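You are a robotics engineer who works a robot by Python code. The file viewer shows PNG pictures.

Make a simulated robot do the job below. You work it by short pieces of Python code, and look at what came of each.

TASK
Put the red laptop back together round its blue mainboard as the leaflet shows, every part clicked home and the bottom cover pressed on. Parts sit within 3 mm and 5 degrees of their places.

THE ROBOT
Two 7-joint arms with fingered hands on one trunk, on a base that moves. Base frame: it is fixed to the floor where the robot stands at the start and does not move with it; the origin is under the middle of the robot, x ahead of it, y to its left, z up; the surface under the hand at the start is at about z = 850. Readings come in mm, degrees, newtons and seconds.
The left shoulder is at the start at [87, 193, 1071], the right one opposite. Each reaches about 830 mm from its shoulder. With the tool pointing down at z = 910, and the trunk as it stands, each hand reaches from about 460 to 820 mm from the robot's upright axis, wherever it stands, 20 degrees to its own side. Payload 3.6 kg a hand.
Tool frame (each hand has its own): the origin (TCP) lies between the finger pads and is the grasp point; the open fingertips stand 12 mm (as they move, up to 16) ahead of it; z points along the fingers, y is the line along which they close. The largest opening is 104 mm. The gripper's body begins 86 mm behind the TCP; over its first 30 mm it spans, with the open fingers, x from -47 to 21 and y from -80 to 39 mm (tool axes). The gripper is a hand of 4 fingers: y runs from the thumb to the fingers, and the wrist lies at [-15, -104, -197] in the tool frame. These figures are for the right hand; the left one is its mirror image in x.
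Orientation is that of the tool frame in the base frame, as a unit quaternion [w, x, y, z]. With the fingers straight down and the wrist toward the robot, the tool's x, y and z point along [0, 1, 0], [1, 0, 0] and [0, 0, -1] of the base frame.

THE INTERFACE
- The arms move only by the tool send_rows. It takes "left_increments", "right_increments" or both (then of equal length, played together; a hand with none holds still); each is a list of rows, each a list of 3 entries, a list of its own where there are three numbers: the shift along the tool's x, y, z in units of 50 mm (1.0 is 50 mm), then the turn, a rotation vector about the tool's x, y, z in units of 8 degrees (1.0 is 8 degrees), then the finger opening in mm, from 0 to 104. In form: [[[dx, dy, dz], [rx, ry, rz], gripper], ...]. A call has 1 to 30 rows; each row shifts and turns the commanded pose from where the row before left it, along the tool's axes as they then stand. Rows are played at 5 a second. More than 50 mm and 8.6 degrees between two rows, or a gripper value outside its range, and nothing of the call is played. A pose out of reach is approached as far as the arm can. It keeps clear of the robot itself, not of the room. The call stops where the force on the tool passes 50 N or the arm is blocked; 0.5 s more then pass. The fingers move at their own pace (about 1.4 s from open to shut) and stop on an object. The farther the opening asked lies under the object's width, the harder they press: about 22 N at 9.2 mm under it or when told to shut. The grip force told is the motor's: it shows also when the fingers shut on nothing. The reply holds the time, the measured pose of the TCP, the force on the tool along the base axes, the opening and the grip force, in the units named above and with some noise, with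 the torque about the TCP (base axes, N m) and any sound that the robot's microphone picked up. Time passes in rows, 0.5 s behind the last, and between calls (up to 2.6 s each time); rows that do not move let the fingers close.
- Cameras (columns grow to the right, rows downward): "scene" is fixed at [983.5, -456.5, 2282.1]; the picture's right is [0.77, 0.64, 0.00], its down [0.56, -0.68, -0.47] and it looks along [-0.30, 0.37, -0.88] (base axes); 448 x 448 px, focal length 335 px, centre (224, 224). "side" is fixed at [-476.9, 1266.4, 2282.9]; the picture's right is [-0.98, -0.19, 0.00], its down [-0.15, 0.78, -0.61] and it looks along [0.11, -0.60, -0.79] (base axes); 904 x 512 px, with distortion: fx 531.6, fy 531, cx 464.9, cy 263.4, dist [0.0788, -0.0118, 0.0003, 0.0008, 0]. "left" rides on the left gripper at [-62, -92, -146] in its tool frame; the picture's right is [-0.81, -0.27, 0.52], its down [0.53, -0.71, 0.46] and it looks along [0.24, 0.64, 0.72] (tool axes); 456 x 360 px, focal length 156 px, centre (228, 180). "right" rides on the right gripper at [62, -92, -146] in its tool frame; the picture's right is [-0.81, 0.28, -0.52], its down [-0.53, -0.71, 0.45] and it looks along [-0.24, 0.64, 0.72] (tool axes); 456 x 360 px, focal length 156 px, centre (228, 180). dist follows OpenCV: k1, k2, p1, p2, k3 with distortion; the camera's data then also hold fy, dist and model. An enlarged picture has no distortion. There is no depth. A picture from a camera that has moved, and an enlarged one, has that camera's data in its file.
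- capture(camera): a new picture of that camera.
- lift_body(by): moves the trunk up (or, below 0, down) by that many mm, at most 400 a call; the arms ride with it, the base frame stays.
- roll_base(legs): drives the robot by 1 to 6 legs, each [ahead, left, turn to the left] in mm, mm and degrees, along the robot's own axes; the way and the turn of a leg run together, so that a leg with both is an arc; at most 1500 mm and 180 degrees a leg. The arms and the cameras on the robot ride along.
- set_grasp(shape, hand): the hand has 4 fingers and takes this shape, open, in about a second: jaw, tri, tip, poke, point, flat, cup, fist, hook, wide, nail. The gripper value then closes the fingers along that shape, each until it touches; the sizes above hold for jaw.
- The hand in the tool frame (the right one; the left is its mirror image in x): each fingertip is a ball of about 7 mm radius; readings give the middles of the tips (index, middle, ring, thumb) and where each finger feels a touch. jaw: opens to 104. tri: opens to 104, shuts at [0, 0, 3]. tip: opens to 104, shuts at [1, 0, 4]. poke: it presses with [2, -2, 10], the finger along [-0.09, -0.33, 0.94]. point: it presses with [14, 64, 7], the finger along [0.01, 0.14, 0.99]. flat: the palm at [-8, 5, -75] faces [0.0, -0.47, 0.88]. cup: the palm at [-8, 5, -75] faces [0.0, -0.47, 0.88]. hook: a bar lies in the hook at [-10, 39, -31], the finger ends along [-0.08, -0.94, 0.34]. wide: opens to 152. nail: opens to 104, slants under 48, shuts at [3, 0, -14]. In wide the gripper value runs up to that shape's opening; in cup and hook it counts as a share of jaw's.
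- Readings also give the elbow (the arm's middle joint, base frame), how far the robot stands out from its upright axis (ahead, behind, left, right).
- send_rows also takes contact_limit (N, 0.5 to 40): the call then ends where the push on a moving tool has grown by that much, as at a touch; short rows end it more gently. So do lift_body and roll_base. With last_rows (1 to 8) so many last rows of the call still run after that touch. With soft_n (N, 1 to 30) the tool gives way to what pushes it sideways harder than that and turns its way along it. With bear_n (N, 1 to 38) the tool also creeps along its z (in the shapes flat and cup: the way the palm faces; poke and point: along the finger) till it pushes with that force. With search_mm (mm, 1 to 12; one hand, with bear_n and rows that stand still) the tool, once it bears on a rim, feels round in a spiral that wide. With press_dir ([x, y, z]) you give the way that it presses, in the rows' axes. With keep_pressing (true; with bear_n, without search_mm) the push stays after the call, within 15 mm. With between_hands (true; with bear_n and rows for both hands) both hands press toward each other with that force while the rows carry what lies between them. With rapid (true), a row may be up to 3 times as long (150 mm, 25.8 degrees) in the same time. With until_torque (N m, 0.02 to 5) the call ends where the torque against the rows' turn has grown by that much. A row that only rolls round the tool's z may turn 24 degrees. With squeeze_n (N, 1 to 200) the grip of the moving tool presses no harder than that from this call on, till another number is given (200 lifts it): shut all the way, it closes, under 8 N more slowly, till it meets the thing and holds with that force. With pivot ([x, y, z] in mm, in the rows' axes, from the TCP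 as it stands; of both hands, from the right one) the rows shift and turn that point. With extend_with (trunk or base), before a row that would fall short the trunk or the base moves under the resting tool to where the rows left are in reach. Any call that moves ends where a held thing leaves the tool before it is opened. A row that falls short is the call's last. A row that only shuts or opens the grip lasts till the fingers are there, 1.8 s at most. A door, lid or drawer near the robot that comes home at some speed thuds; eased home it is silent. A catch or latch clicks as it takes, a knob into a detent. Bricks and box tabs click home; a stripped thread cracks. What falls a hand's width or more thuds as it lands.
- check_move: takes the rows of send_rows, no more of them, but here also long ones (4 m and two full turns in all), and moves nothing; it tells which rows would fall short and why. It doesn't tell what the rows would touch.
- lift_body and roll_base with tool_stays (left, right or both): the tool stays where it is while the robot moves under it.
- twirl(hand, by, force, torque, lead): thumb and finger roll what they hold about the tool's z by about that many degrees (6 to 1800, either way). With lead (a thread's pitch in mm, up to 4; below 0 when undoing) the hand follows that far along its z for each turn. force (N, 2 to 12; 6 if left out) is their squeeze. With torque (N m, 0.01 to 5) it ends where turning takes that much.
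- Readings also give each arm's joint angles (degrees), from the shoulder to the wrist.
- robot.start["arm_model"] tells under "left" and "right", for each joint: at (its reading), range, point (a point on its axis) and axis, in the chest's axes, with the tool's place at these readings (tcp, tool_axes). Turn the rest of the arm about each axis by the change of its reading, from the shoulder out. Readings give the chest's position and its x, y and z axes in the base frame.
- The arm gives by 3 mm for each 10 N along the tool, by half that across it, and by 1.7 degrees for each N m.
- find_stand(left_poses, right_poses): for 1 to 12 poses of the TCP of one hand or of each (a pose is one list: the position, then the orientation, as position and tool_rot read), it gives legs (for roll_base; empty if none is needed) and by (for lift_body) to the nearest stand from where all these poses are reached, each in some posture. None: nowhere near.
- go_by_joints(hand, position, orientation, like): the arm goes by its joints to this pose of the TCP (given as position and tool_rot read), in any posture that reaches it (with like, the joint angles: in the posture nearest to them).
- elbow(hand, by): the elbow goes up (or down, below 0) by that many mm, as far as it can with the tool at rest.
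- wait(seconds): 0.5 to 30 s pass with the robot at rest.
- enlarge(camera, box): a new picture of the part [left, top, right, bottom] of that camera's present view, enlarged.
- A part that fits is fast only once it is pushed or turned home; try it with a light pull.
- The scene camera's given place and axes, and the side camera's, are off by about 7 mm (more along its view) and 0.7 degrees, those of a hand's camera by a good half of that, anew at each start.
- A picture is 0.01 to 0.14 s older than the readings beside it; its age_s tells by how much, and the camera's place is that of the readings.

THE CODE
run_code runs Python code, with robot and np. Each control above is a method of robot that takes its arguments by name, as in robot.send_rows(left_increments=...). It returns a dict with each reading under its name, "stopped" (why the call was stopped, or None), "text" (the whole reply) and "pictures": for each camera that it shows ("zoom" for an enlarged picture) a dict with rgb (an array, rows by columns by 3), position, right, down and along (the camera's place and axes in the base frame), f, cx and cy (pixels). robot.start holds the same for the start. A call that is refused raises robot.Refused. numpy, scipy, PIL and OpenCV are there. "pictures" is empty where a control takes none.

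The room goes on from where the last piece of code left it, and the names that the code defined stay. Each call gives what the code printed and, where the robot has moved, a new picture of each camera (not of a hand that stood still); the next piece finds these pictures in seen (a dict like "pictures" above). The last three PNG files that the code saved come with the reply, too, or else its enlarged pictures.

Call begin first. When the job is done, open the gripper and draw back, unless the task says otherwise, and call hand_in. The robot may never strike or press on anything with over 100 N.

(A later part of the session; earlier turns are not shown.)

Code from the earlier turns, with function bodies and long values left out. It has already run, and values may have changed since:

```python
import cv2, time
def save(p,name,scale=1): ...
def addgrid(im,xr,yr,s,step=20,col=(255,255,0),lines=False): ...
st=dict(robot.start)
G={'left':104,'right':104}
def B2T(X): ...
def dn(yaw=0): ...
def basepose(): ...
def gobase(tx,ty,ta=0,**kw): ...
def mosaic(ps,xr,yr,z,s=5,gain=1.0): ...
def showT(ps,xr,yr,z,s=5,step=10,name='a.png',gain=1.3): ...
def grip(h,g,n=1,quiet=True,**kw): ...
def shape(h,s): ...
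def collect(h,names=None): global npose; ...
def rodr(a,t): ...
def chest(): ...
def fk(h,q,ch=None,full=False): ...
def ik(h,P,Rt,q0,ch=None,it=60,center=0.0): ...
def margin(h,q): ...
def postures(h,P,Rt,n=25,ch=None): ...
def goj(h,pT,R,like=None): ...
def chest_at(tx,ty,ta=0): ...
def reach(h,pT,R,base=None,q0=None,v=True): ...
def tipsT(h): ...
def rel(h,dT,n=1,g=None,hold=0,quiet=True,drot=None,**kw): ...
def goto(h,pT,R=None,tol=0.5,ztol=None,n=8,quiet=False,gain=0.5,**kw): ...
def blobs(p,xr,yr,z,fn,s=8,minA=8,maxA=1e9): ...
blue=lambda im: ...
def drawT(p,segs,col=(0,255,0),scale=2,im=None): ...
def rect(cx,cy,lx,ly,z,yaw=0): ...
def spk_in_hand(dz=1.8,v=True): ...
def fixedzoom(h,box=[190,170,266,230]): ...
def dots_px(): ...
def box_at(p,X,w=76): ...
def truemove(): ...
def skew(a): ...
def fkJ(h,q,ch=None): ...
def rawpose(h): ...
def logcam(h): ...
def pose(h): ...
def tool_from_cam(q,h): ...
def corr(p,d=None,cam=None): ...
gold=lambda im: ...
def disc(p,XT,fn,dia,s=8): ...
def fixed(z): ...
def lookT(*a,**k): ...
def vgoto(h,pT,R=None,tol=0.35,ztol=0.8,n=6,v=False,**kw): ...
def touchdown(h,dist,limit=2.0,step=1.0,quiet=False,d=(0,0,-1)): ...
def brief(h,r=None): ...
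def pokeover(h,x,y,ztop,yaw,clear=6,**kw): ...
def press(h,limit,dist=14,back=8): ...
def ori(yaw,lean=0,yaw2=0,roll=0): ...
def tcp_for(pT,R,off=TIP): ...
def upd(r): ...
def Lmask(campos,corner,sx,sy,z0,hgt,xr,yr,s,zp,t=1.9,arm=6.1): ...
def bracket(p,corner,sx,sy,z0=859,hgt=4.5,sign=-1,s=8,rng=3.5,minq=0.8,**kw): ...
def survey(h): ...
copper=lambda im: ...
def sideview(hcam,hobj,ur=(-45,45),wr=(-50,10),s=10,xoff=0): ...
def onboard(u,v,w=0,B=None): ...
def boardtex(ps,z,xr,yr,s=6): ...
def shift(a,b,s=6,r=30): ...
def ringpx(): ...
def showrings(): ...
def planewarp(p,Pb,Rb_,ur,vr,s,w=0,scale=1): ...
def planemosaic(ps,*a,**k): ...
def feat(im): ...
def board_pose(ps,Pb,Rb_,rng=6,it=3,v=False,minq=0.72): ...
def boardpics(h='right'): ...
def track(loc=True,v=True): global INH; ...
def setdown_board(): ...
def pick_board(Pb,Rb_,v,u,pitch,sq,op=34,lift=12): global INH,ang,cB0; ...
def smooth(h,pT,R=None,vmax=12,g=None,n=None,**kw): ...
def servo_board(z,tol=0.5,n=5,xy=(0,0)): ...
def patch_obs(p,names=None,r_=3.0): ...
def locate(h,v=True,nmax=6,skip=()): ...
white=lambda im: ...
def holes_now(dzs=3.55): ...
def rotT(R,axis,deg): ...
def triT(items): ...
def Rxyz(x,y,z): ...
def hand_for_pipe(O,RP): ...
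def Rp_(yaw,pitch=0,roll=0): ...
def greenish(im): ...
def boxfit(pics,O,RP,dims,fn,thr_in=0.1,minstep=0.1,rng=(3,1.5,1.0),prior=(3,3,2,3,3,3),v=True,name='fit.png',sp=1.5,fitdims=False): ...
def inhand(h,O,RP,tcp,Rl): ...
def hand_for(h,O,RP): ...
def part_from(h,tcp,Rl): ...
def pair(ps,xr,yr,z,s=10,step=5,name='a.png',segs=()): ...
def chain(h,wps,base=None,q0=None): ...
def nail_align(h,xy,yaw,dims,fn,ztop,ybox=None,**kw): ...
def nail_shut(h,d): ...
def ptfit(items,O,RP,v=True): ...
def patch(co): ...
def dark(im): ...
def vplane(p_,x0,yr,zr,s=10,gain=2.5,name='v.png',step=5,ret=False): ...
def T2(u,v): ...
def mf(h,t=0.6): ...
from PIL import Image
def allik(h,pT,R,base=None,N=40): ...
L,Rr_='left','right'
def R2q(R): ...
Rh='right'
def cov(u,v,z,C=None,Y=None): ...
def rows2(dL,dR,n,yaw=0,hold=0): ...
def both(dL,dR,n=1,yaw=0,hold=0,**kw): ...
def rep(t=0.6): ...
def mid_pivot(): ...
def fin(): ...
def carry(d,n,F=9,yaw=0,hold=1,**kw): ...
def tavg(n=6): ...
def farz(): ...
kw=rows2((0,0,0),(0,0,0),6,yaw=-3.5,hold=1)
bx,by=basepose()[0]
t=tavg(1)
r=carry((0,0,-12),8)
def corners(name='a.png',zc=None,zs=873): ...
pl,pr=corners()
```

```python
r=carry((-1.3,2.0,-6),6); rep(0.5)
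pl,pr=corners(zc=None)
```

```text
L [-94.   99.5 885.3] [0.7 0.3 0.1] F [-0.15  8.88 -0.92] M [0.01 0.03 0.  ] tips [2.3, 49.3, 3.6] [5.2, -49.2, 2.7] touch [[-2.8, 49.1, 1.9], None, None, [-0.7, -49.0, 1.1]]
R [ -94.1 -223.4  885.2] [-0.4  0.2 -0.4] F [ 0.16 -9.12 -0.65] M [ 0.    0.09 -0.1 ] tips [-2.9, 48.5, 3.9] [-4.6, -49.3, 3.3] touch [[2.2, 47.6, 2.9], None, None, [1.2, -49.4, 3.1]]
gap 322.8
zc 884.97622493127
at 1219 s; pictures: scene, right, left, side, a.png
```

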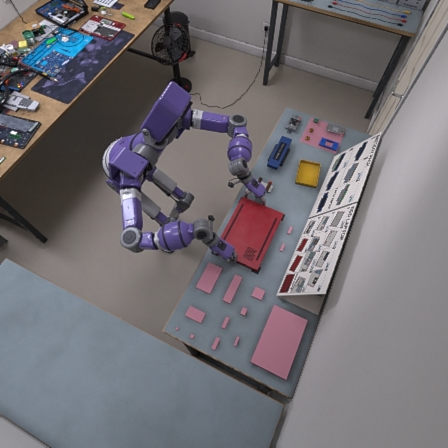

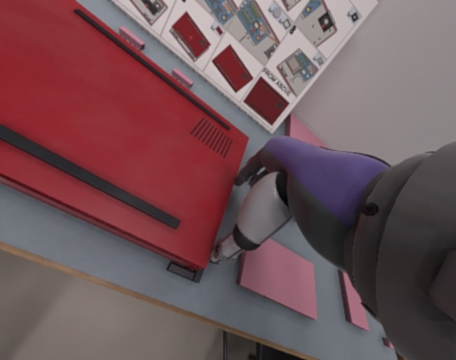

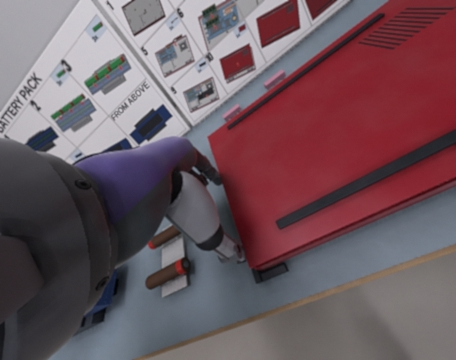

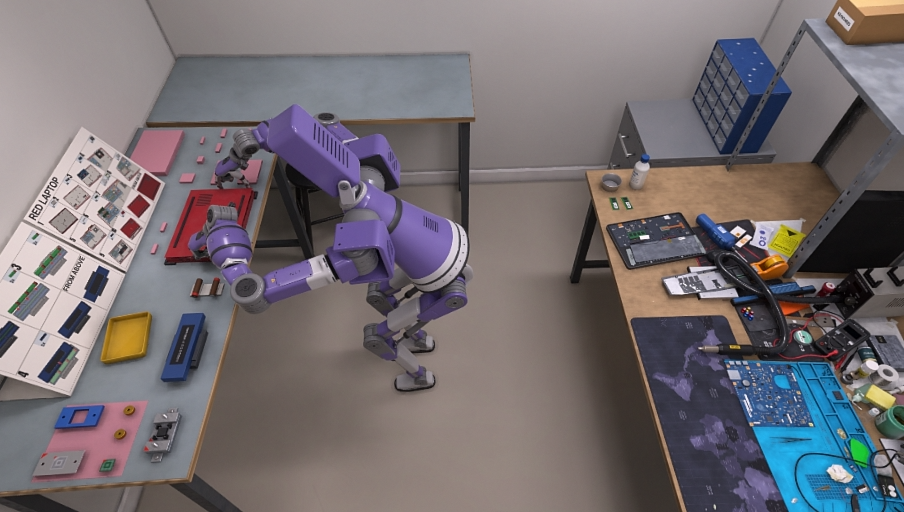

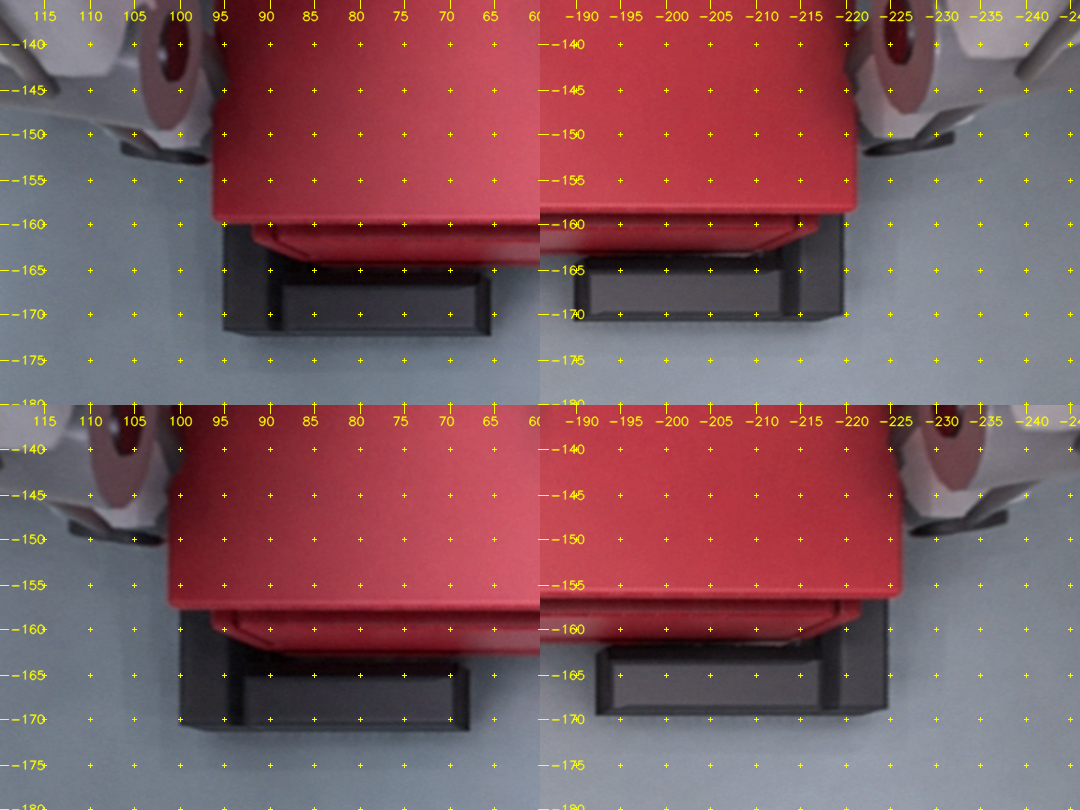

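```python
def fz():
    return np.array(st['left_mean force'])[2],np.array(st['right_mean force'])[2]
r=carry((-0.3,0,-3),3); rep(0.8)
for i in range(5):
    if sum(fz())>0.3 or max(fz())>0.8: break
    r=carry((0,0,-1.8),3); rep(0.8)
pl,pr=corners(zc=None)
```

```text
L [-94.9 100.8 882.1] [0.7 0.4 0.1] F [-0.44  9.41 -0.87] M [0.04 0.01 0.06] tips [2.3, 49.3, 3.6] [5.2, -49.2, 2.7] touch [[-3.1, 49.1, 0.9], None, None, [-1.5, -49.2, 0.2]]
R [ -95.3 -223.8  882.5] [-0.5  0.2 -0.4] F [ 0.02 -9.61 -0.81] M [-0.    0.07 -0.11] tips [-2.9, 48.5, 3.9] [-4.6, -49.3, 3.3] touch [[2.3, 48.0, 2.2], None, None, [1.1, -49.1, 1.7]]
gap 324.6
L [-94.4 100.1 880.5] [0.7 0.4 0.1] F [-0.19  8.66 -0.61] M [-0.    0.03  0.02] tips [2.3, 49.3, 3.6] [5.2, -49.2, 2.7] touch [[-2.8, 48.7, 1.0], None, None, [-0.1, -48.7, 1.2]]
R [ -95.4 -223.4  880.9] [-0.4  0.2 -0.3] F [ 0.34 -8.59 -0.92] M [-0.03 -0.   -0.08] tips [-2.9, 48.5, 3.9] [-4.6, -49.3, 3.3] touch [[1.6, 48.4, 3.2], None, None, [2.6, -48.6, 1.7]]
gap 323.6
L [-94.6 100.6 878.9] [0.7 0.2 0.1] F [ 0.04  9.32 -0.89] M [ 0.04 -0.02  0.05] tips [2.3, 49.3, 3.6] [5.2, -49.2, 2.7] touch [[-2.8, 49.1, 0.8], None, None, [-0.5, -48.5, 0.5]]
R [ -94.9 -222.9  879.3] [-0.4  0.1 -0.3] F [ 0.15 -9.48 -0.06] M [-0.06 -0.02 -0.12] tips [-2.9, 49.0, 3.9] [-4.6, -49.3, 3.3] touch [[2.0, 49.3, 3.0], None, None, [0.8, -48.6, 2.0]]
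gap 323.5
L [-94.4  99.8 876.9] [0.7 0.2 0.1] F [-0.16  8.79 -0.72] M [ 0.04 -0.05  0.02] tips [2.3, 49.3, 3.6] [5.2, -49.2, 2.7] touch [[-3.9, 48.7, 0.7], None, None, [-1.7, -48.6, 1.3]]
R [ -95.4 -222.8  878. ] [-0.5  0.1 -0.3] F [ 0.32 -9.12  0.81] M [-0.04 -0.03 -0.1 ] tips [-2.9, 49.0, 3.9] [-4.6, -49.3, 3.3] touch [[1.4, 49.1, 2.3], None, None, [1.3, -49.0, 2.2]]
gap 322.7
zc 877.1532631660228
at 1226 s; pictures: scene, right, left, side, a.png
```

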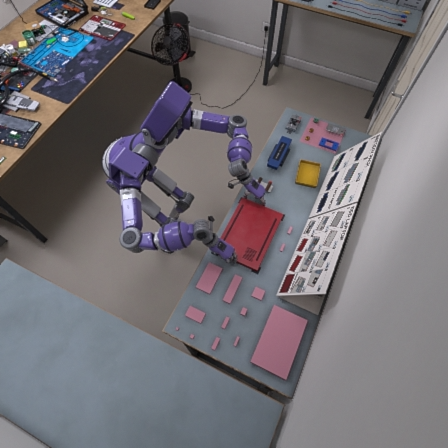

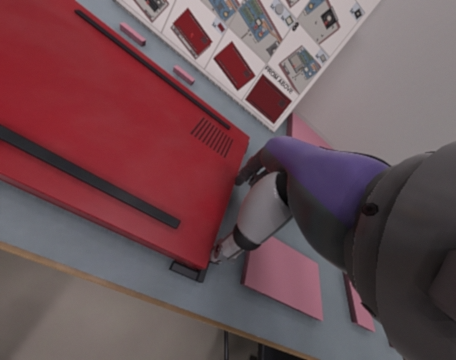

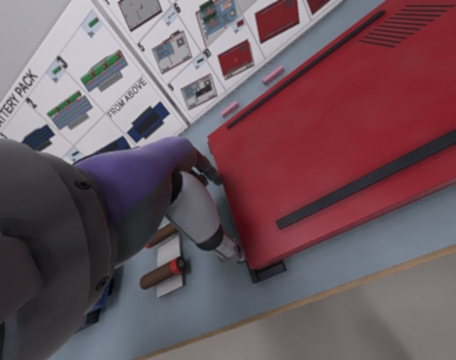

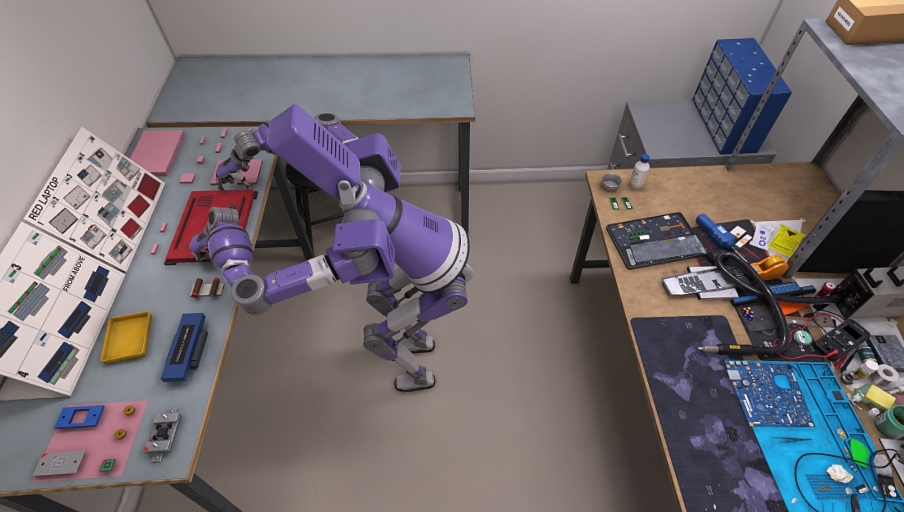

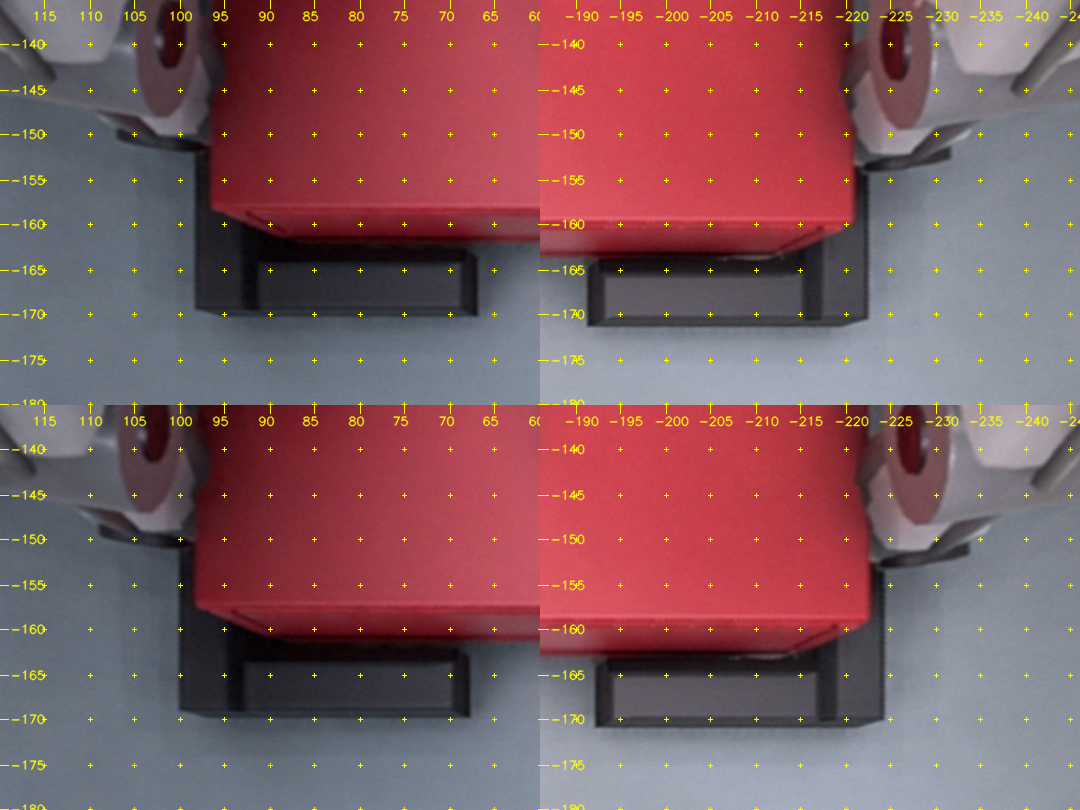

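```python
r=carry((0,-0.3,-1.2),3,F=7); rep(0.8)
r=carry((0,0,-1.0),3,F=6); rep(0.8)
pl,pr=corners(zc=875)
```

```text
L [-94.4 100.4 876.7] [0.7 0.2 0.1] F [-0.33  7.86  0.44] M [0.02 0.01 0.07] tips [2.3, 49.3, 3.6] [3.8, -49.4, 2.6] touch [[-3.6, 48.5, 1.0], None, None, [-2.3, -49.1, 2.0]]
R [ -95.  -223.8  876.7] [-0.3 -0.  -0.2] F [-0.44 -7.91  1.21] M [-0.04 -0.07 -0.08] tips [-2.1, 49.0, 3.9] [-3.4, -49.4, 3.5] touch [[2.8, 48.3, 2.0], None, None, [1.2, -48.7, 2.1]]
gap 324.3
L [-94.2 101.2 876.7] [ 0.7  0.2 -0. ] F [-0.2   6.58  0.32] M [ 0.02 -0.07  0.03] tips [2.3, 49.3, 3.6] [3.8, -49.4, 2.6] touch [[-4.1, 49.1, 1.1], None, None, [-2.2, -49.7, 2.2]]
R [ -95.5 -224.5  876.6] [-0.3 -0.1 -0.2] F [ 0.13 -5.96  0.9 ] M [-0.01 -0.01 -0.08] tips [-2.1, 49.0, 3.9] [-3.4, -49.4, 3.5] touch [[3.1, 49.2, 1.9], None, None, [1.9, -48.9, 2.9]]
gap 325.7
zc 875
at 1230 s; pictures: scene, side, a.png
```

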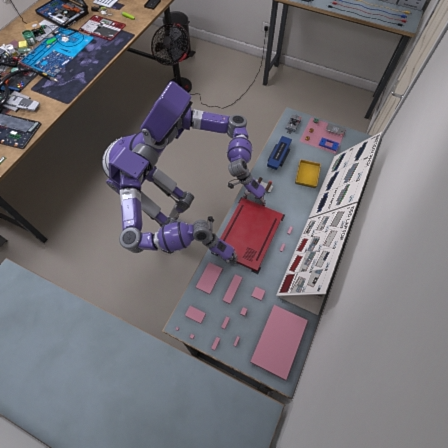

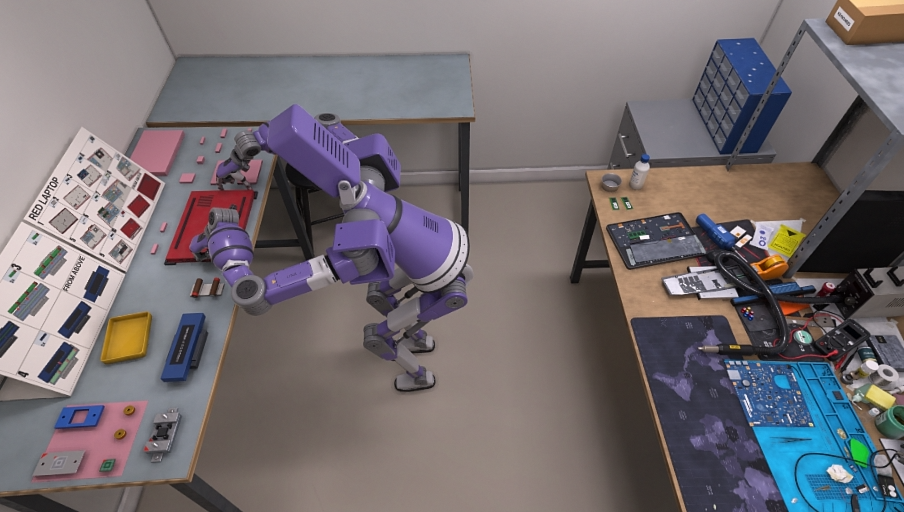

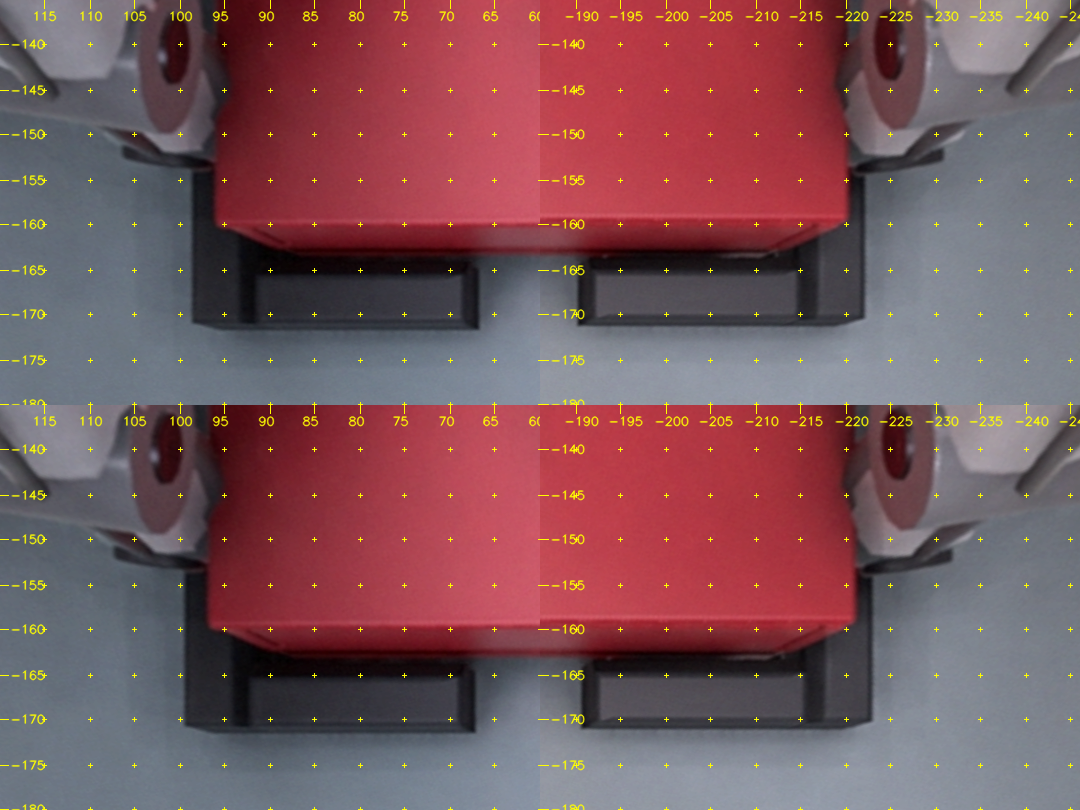

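```python
r=both((0,9,0),(0,-9,0),n=6,hold=1); rep(0.5)
r=both((0,3,45),(0,-3,45),n=6); rep(0)
r=both((-40,0,0),(-40,0,0),n=4); rep(0)
pl=lookT(L,-159,40,870,20,70); pr=lookT(Rh,-159,-170,870,20,70)
Image.fromarray(np.vstack([cv2.resize(x['rgb'],(912,int(912*x['rgb'].shape[0]/x['rgb'].shape[1]))) for x in (pl,pr)])).save('a.png')
ps=lookT('scene',-49,-63,874,135,185)
showT([ps],(-185,85),(-250,125),874,s=3,step=20,name='b.png');
```

```text
L [-94.3 107.8 875.5] [ 0.4  0.2 -0.2] F [ 0.19 -0.07 -0.3 ] M [-0.01 -0.01  0.02] tips [0.1, 50.0, 3.6] [-0.1, -48.9, 3.3] touch None
R [ -94.8 -230.   876.9] [-0.  0. -0.] F [ 0.02 -0.35 -0.02] M [-0.02 -0.01 -0.01] tips [-0.1, 50.4, 3.5] [0.3, -50.8, 2.5] touch None
gap 337.8
L [-94.4 111.  920.8] [ 0.4  0.2 -0.2] F [-1.09 -0.26  0.7 ] M [0.01 0.02 0.02] tips [0.1, 50.0, 3.6] [-0.1, -48.9, 3.3] touch None
R [ -94.4 -233.5  922.3] [ 0.  0. -0.] F [-1.09  0.15 -0.3 ] M [0.01 0.01 0.  ] tips [-0.1, 50.4, 3.5] [0.3, -50.8, 2.5] touch None
gap 344.6
L [-134.8  111.2  920.2] [ 0.4  0.2 -0.3] F [ 0.15 -0.24  0.2 ] M [ 0.01 -0.01 -0.01] tips [0.1, 50.0, 3.6] [-0.1, -48.9, 3.3] touch None
R [-134.3 -232.5  921.3] [-0.  -0.1 -0.1] F [0.  0.  0.3] M [ 0.01 -0.01  0.02] tips [-0.1, 50.4, 3.5] [0.3, -50.8, 2.5] touch None
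gap 343.6
at 1235 s; pictures: scene, right, left, side, a.png, b.png
```

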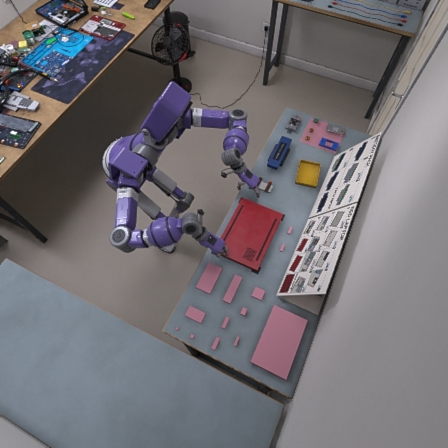

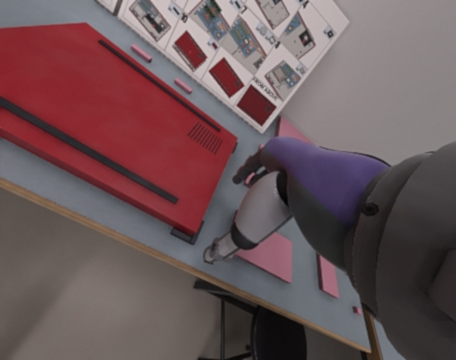

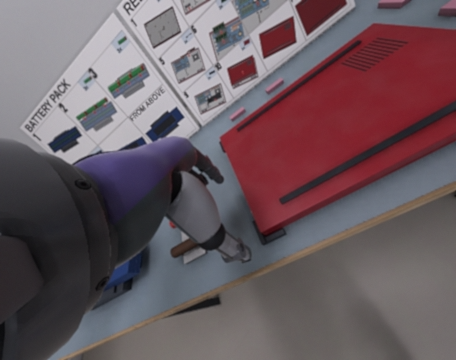

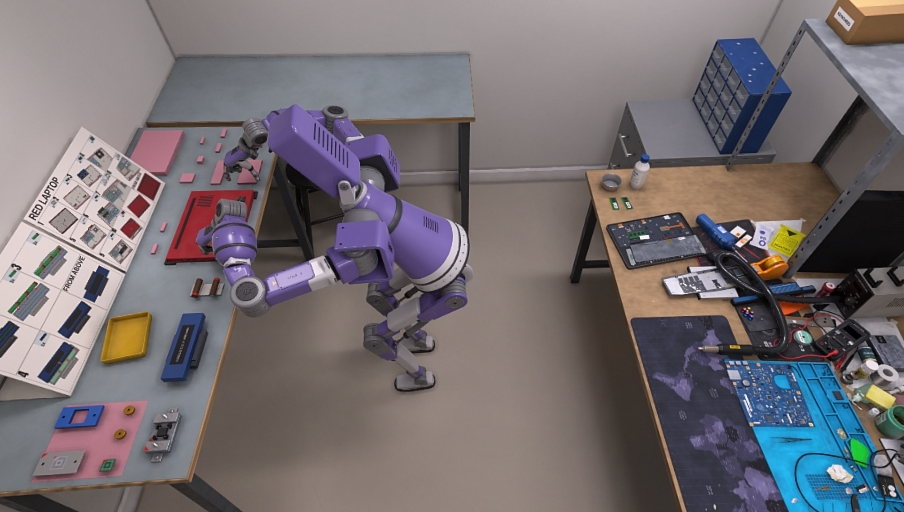

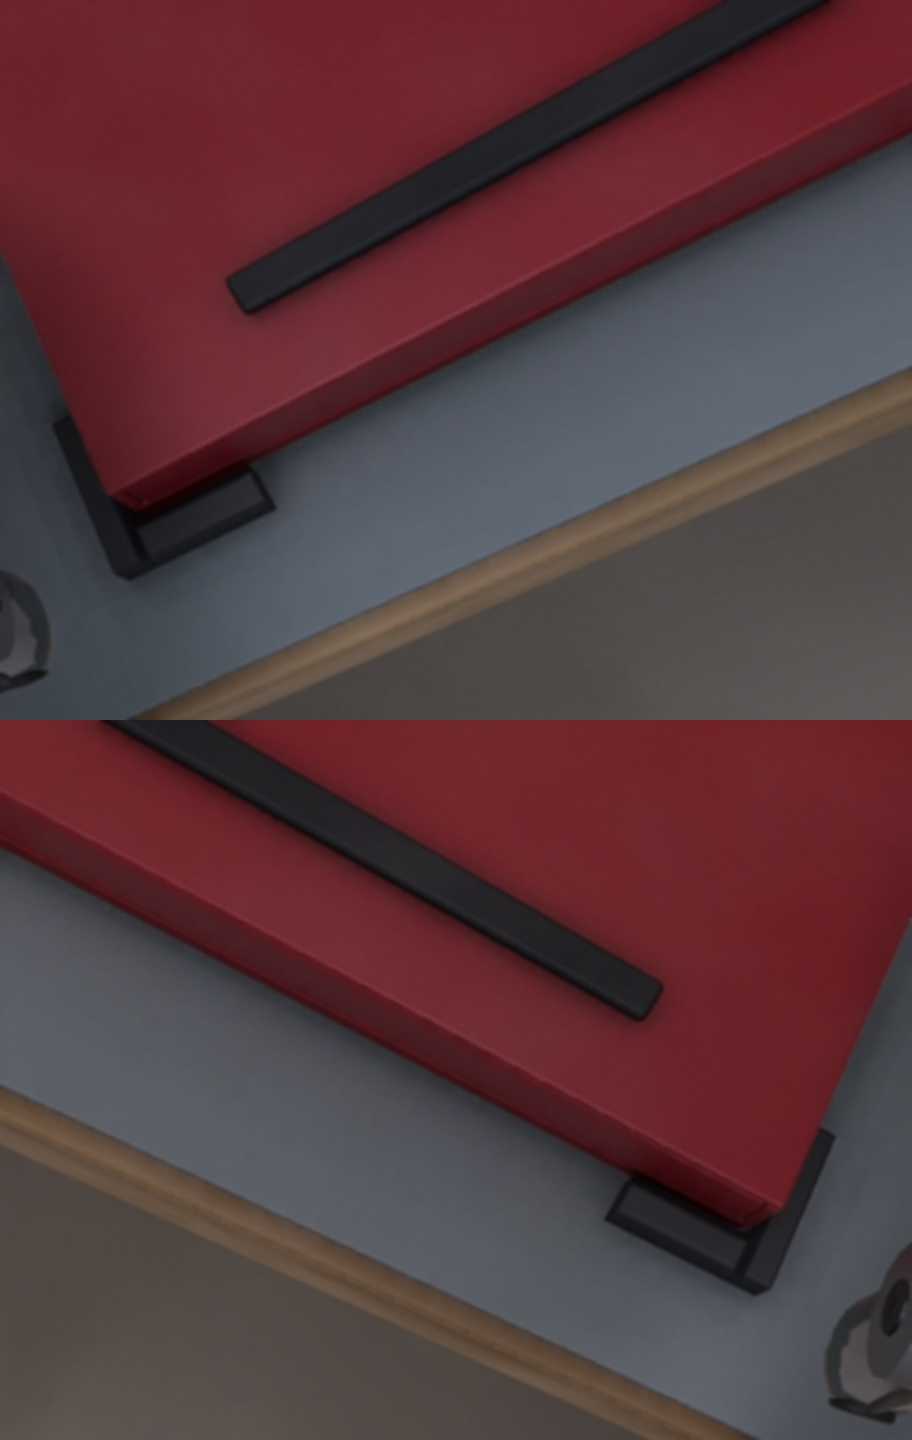

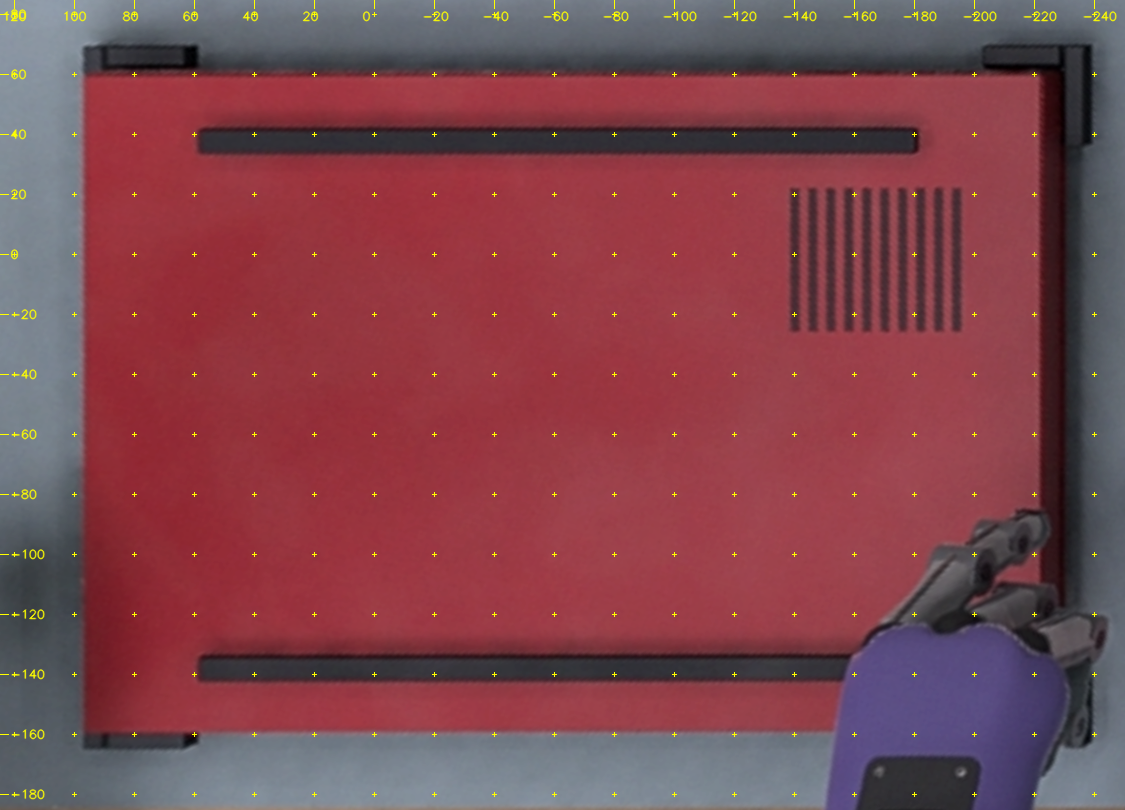

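```python
r=rel(L,(-30,120,50),n=6); brief(L,r)
r=rel(Rh,(0,0,20),n=2)
shape(Rh,'poke'); G[Rh]=0; grip(Rh,0,3,squeeze_n=18)
r=gobase(-640,60,0)
r=smooth(Rh,np.array([-49,-63,925.]),dn(0),vmax=25)
r=pokeover(Rh,-49,-63,875,0); brief(Rh,r)
r=press(Rh,12,dist=16)
```

```text
L T [-164.8  229.   970.5] ypr [ 0.4  0.2 -0.3] F [ 0.7  0.2 -0.1] op 84.5 gf 0.1  ['left turn: [200.0, -140.0]']
base (array([-637.33,   57.84]), 0.049999999999998934) None [] [610.0, 285.0, 485.0, 543.0]
R T [-49.5 -61.6 925.7] ypr [-0.   0.1 -0.2] F [-0.2 -0.9  0.5] op 0.0 gf 0.0  ['right turn: [140.0, -140.0]']
R T [-49.7 -66.  891.7] ypr [ 0.1  0.  -0. ] F [-0.1 -0.5  0. ] op 0.0 gf 0.2  ['right turn: [140.0, -140.0]']
R T [-48.7 -65.9 886.5] ypr [-0.1 -0.7  0.2] F [ 0.9 -0.2  2.7] op 0.0 gf 0.1 STOP stopped in row 20 (right hand): the force on the tool changed by as much as was asked; the commanded ['right turn: [150.0, -140.0]', 'heard: snap']
at 1250 s; pictures: scene, right, left, side
```

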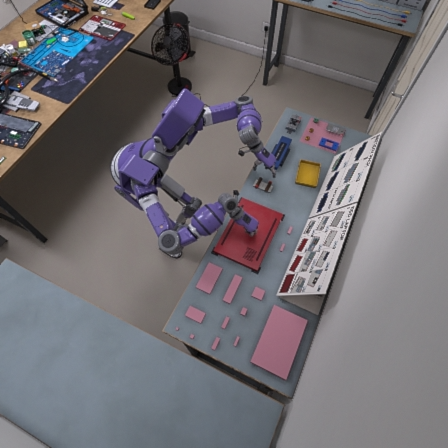

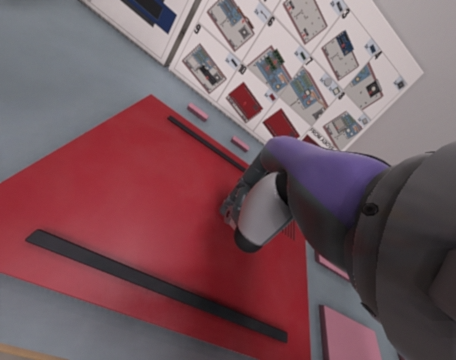

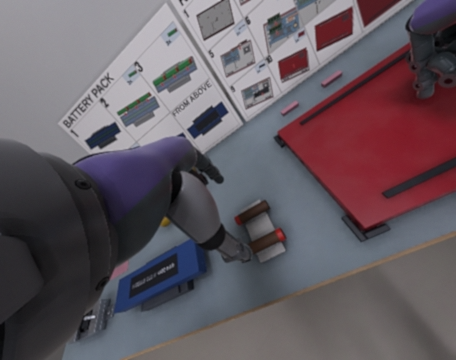

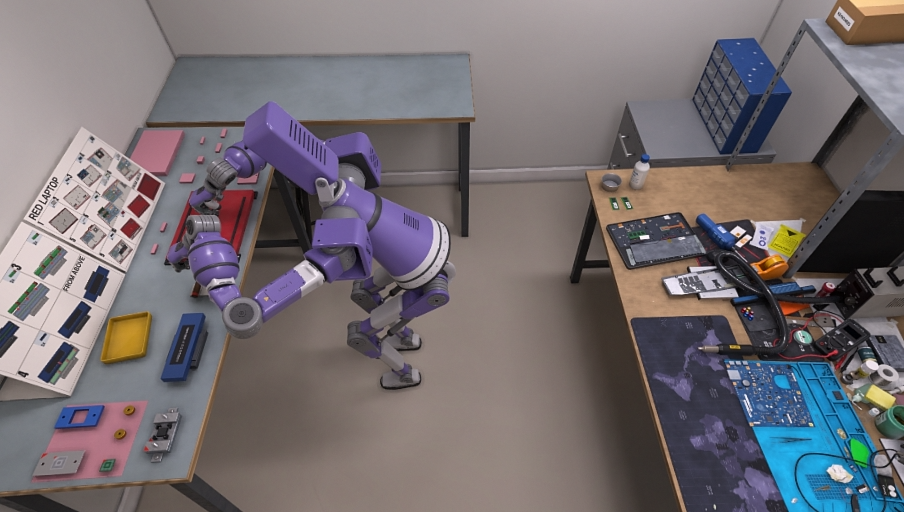

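```python
brief(L)
r=rel(L,(-70,130,50),n=6); brief(L,r)
for (x,y) in ((-122,-200),(23,-205),(23,72),(-122,72)):
    rel(Rh,(0,0,12),n=2)
    p=B2T(pose(Rh)[0]); smooth(Rh,np.array([x,y-3,905.]),dn(0),vmax=30)
    r=pokeover(Rh,x,y,875,0)
    r=press(Rh,12,dist=16)
```

```text
L T [-100.1  216.5  970.4] ypr [ 0.4  0.2 -0.2] F [-0.3 -0.1  0.1] op 84.5 gf 0.1  
L T [-170.   347.3 1020.7] ypr [ 0.4  0.1 -0.3] F [-0.1 -0.3  0. ] op 84.5 gf 0.0  ['left turn: [170.0, -80.0]']
R T [-121.9 -203.2  904.3] ypr [0.  0.2 0.3] F [ 0.4  0.4 -0.2] op 0.0 gf 0.1  ['right turn: [130.0, -200.0]']
R T [-120.3 -202.6  886.4] ypr [-0.1  0.  -0.2] F [-0.1 -0.4  1.9] op 0.0 gf 0.1 STOP stopped in row 19 (right hand): the force on the tool changed by as much as was asked; the commanded ['right turn: [140.0, -210.0]']
R T [  23.1 -206.9  907.1] ypr [ 0.1 -0.1  0.1] F [-0.6 -0.7 -0.9] op 0.0 gf 0.0  ['right turn: [110.0, -80.0]']
R T [  23.1 -206.5  886.3] ypr [-0.1 -0.3  0.2] F [-0.5 -0.4  1.5] op 0.0 gf 0.0 STOP stopped in row 18 (right hand): the force on the tool changed by as much as was asked; the commanded ['right turn: [110.0, -80.0]']
R T [ 21.7  67.5 903.6] ypr [-0.1  0.2 -0.1] F [-1.3  0.9 -0.1] op 0.0 gf 0.1  ['right turn: [70.0, -90.0]']
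R T [ 22.6  68.1 884.8] ypr [-0.1 -0.5  0.1] F [-0.4 -0.4  1.3] op 0.0 gf 0.0 STOP stopped in row 21 (right hand): the force on the tool changed by as much as was asked; the commanded ['right turn: [70.0, -90.0]']
R T [-122.3   68.1  904.2] ypr [ 0.4 -0.1 -0.2] F [0.4 0.2 0.6] op 0.0 gf 0.2  ['right turn: [110.0, -220.0]']
R T [-123.7   70.9  886.6] ypr [-0.   0.1  0.3] F [-0.7 -0.2  1.7] op 0.0 gf 0.0 STOP stopped in row 21 (right hand): the force on the tool changed by as much as was asked; the commanded ['right turn: [130.0, -220.0]']
at 1288 s; pictures: scene, right, left, side
```

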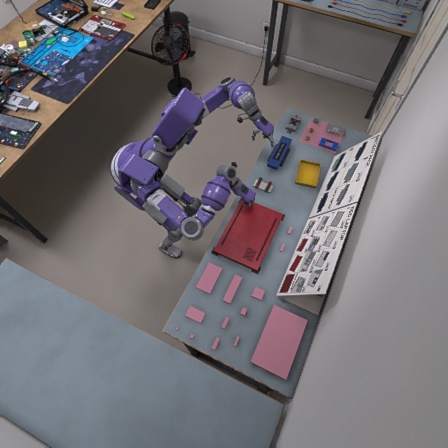

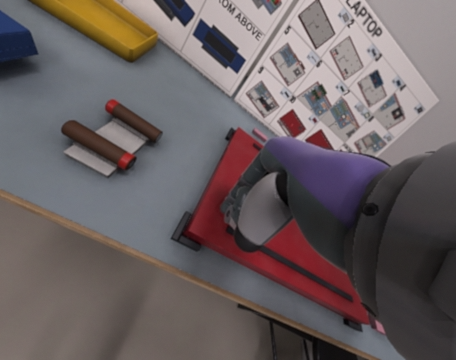

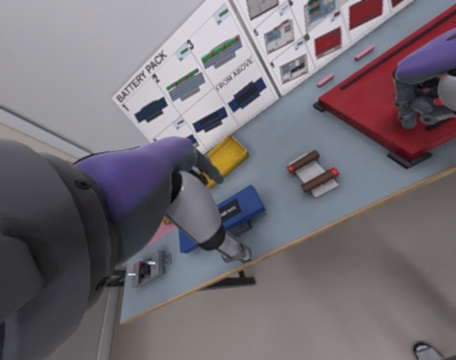

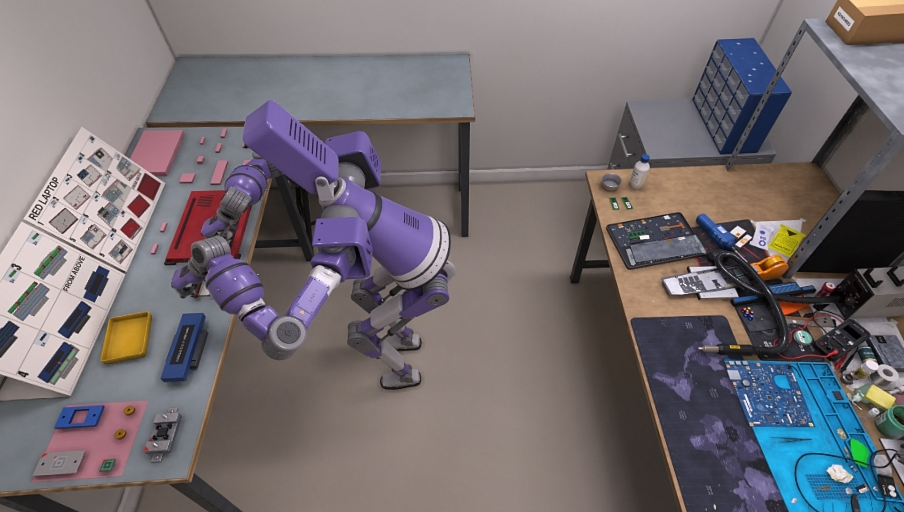

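```python
r=rel(Rh,(0,0,50),n=4); brief(Rh,r)
r=smooth(Rh,np.array([-130,-200,1000.]),dn(0),vmax=30)
shape(Rh,'jaw'); shape(L,'jaw')
r=gobase(-800,60,0)
brief(Rh); brief(L)
pr=lookT(Rh,-159,-63,866,40,170); save(pr,'a.png',2)
pl=lookT(L,-49,97,866,130,40); save(pl,'b.png',2)
ps=lookT('scene',60,-200,860,300,480); save(ps,'c.png',2)
```

```text
R T [-122.1   70.6  943.5] ypr [-0.1  0.2  0.3] F [ 0.3 -0.9  0.1] op 0.0 gf 0.1  ['right turn: [130.0, -210.0]']
R T [-131.7 -201.2 1000.6] ypr [-0.1 -0.1 -0.1] F [-0.1  1.2  0.4] op 0.0 gf 0.0  ['right turn: [140.0, -190.0]']
base (array([-803.49,   65.05]), -0.05000000000000071) None [] [582.0, 284.0, 560.0, 544.0]
R T [-294.8 -199.7 1000.5] ypr [-0.1 -0.1 -0.1] F [ 0.5  0.6 -0.2] op 101.2 gf 0.1  
L T [-331.6  348.5 1020.3] ypr [ 0.2  0.2 -0.2] F [ 1.1 -0.4  0.2] op 98.1 gf 0.1
at 1297 s; pictures: scene, right, left, side, a.png, b.png, c.png
```

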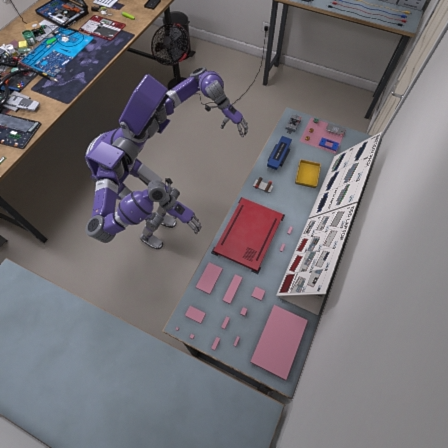

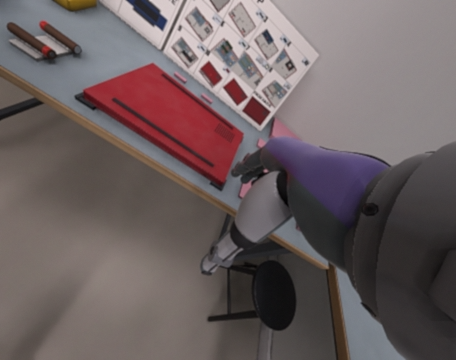

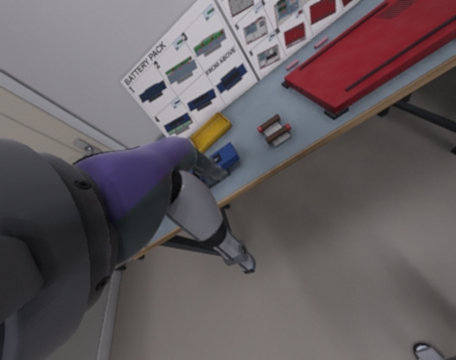

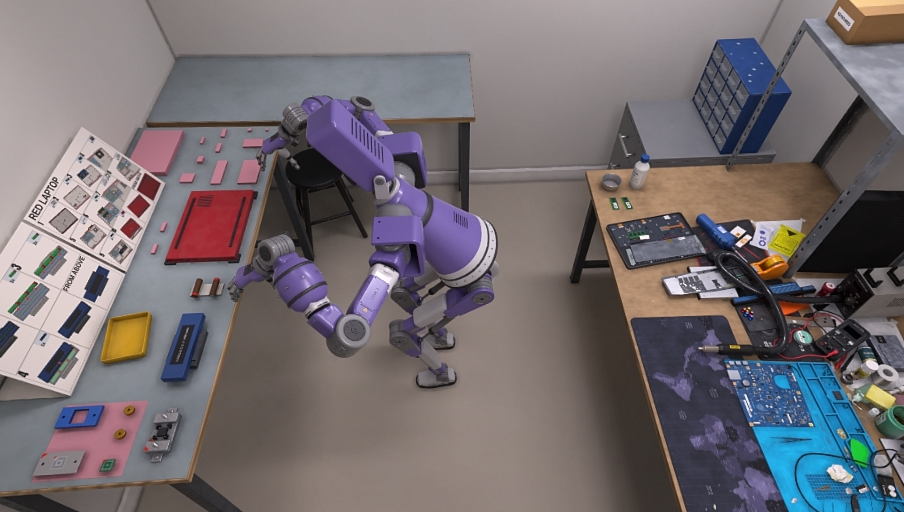

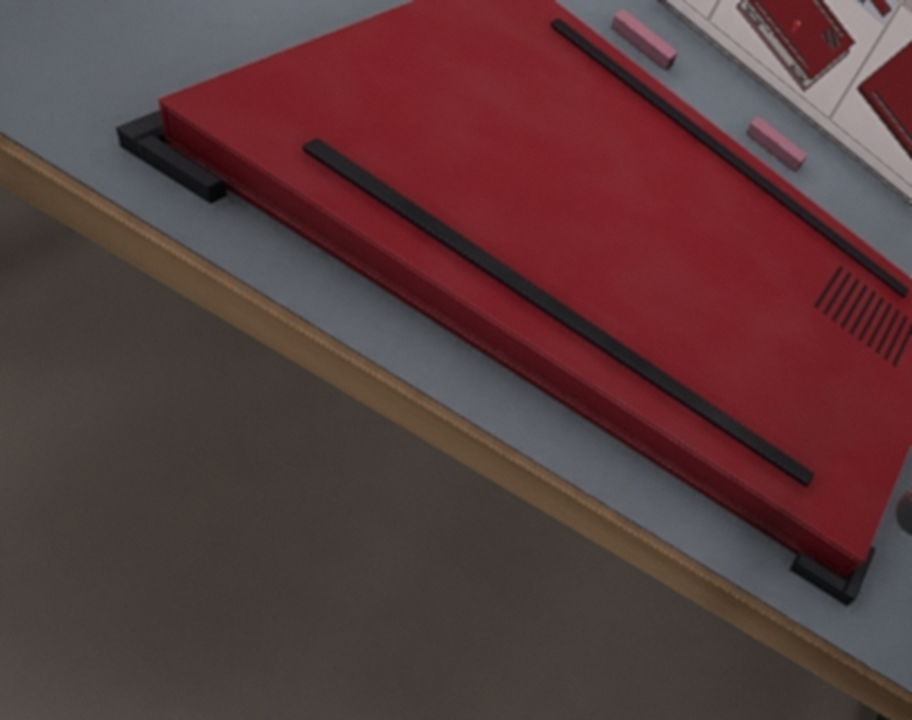

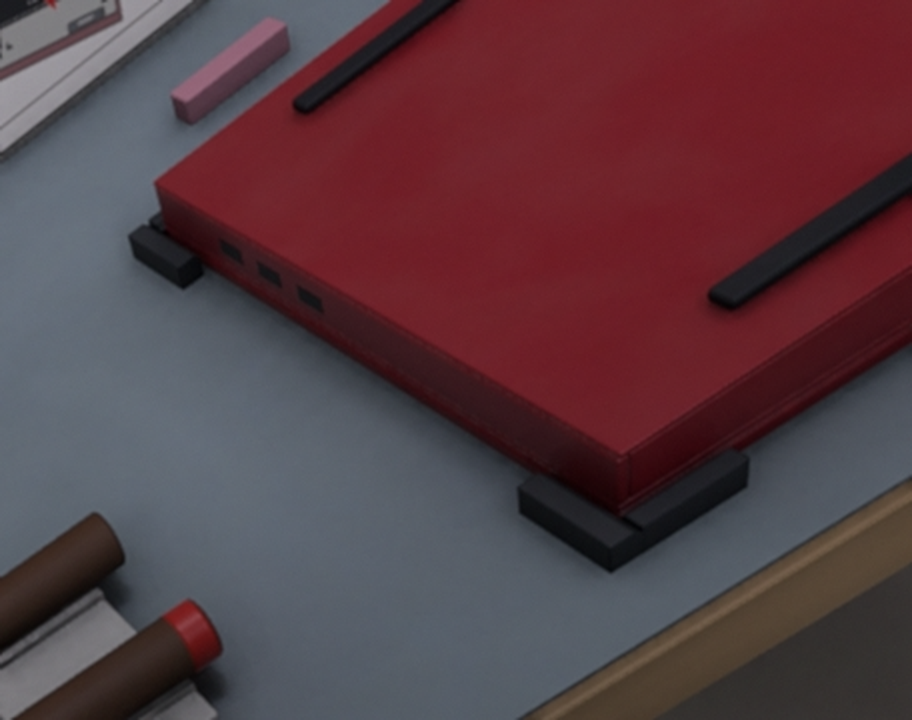

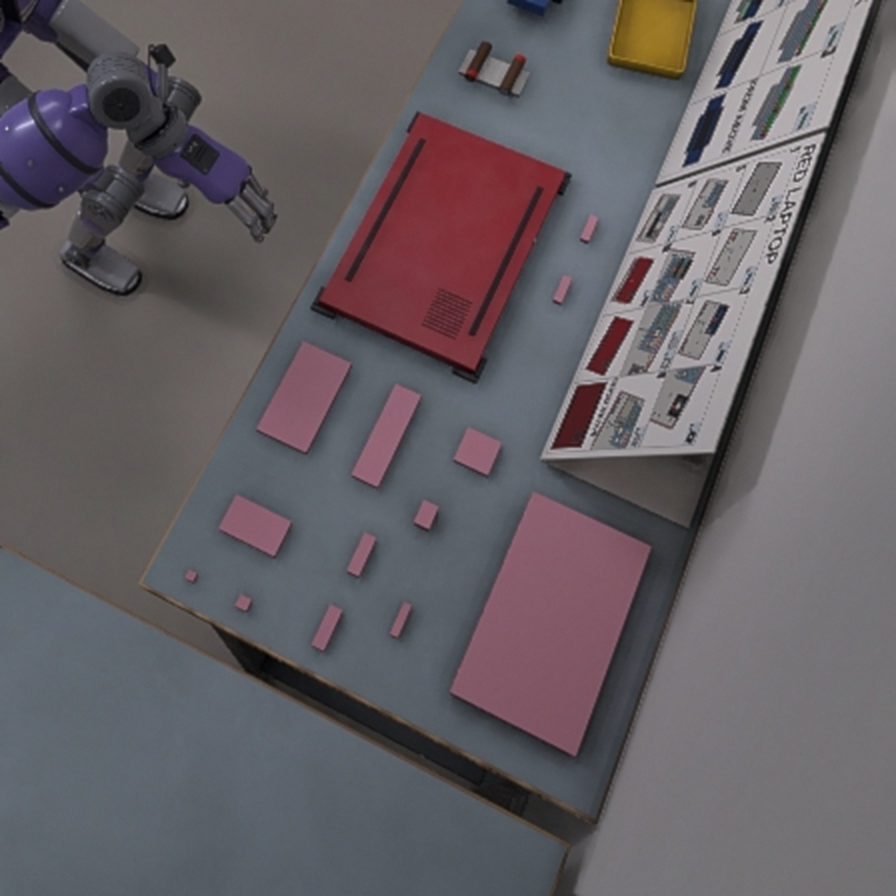

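```python
ps=lookT('scene',61,-10,868,50,80); save(ps,'a.png',2)
ps2=lookT('side',0,-20,868,130,150); save(ps2,'b.png',1.5)
```

```text
at 1297 s; pictures: a.png, b.png
```

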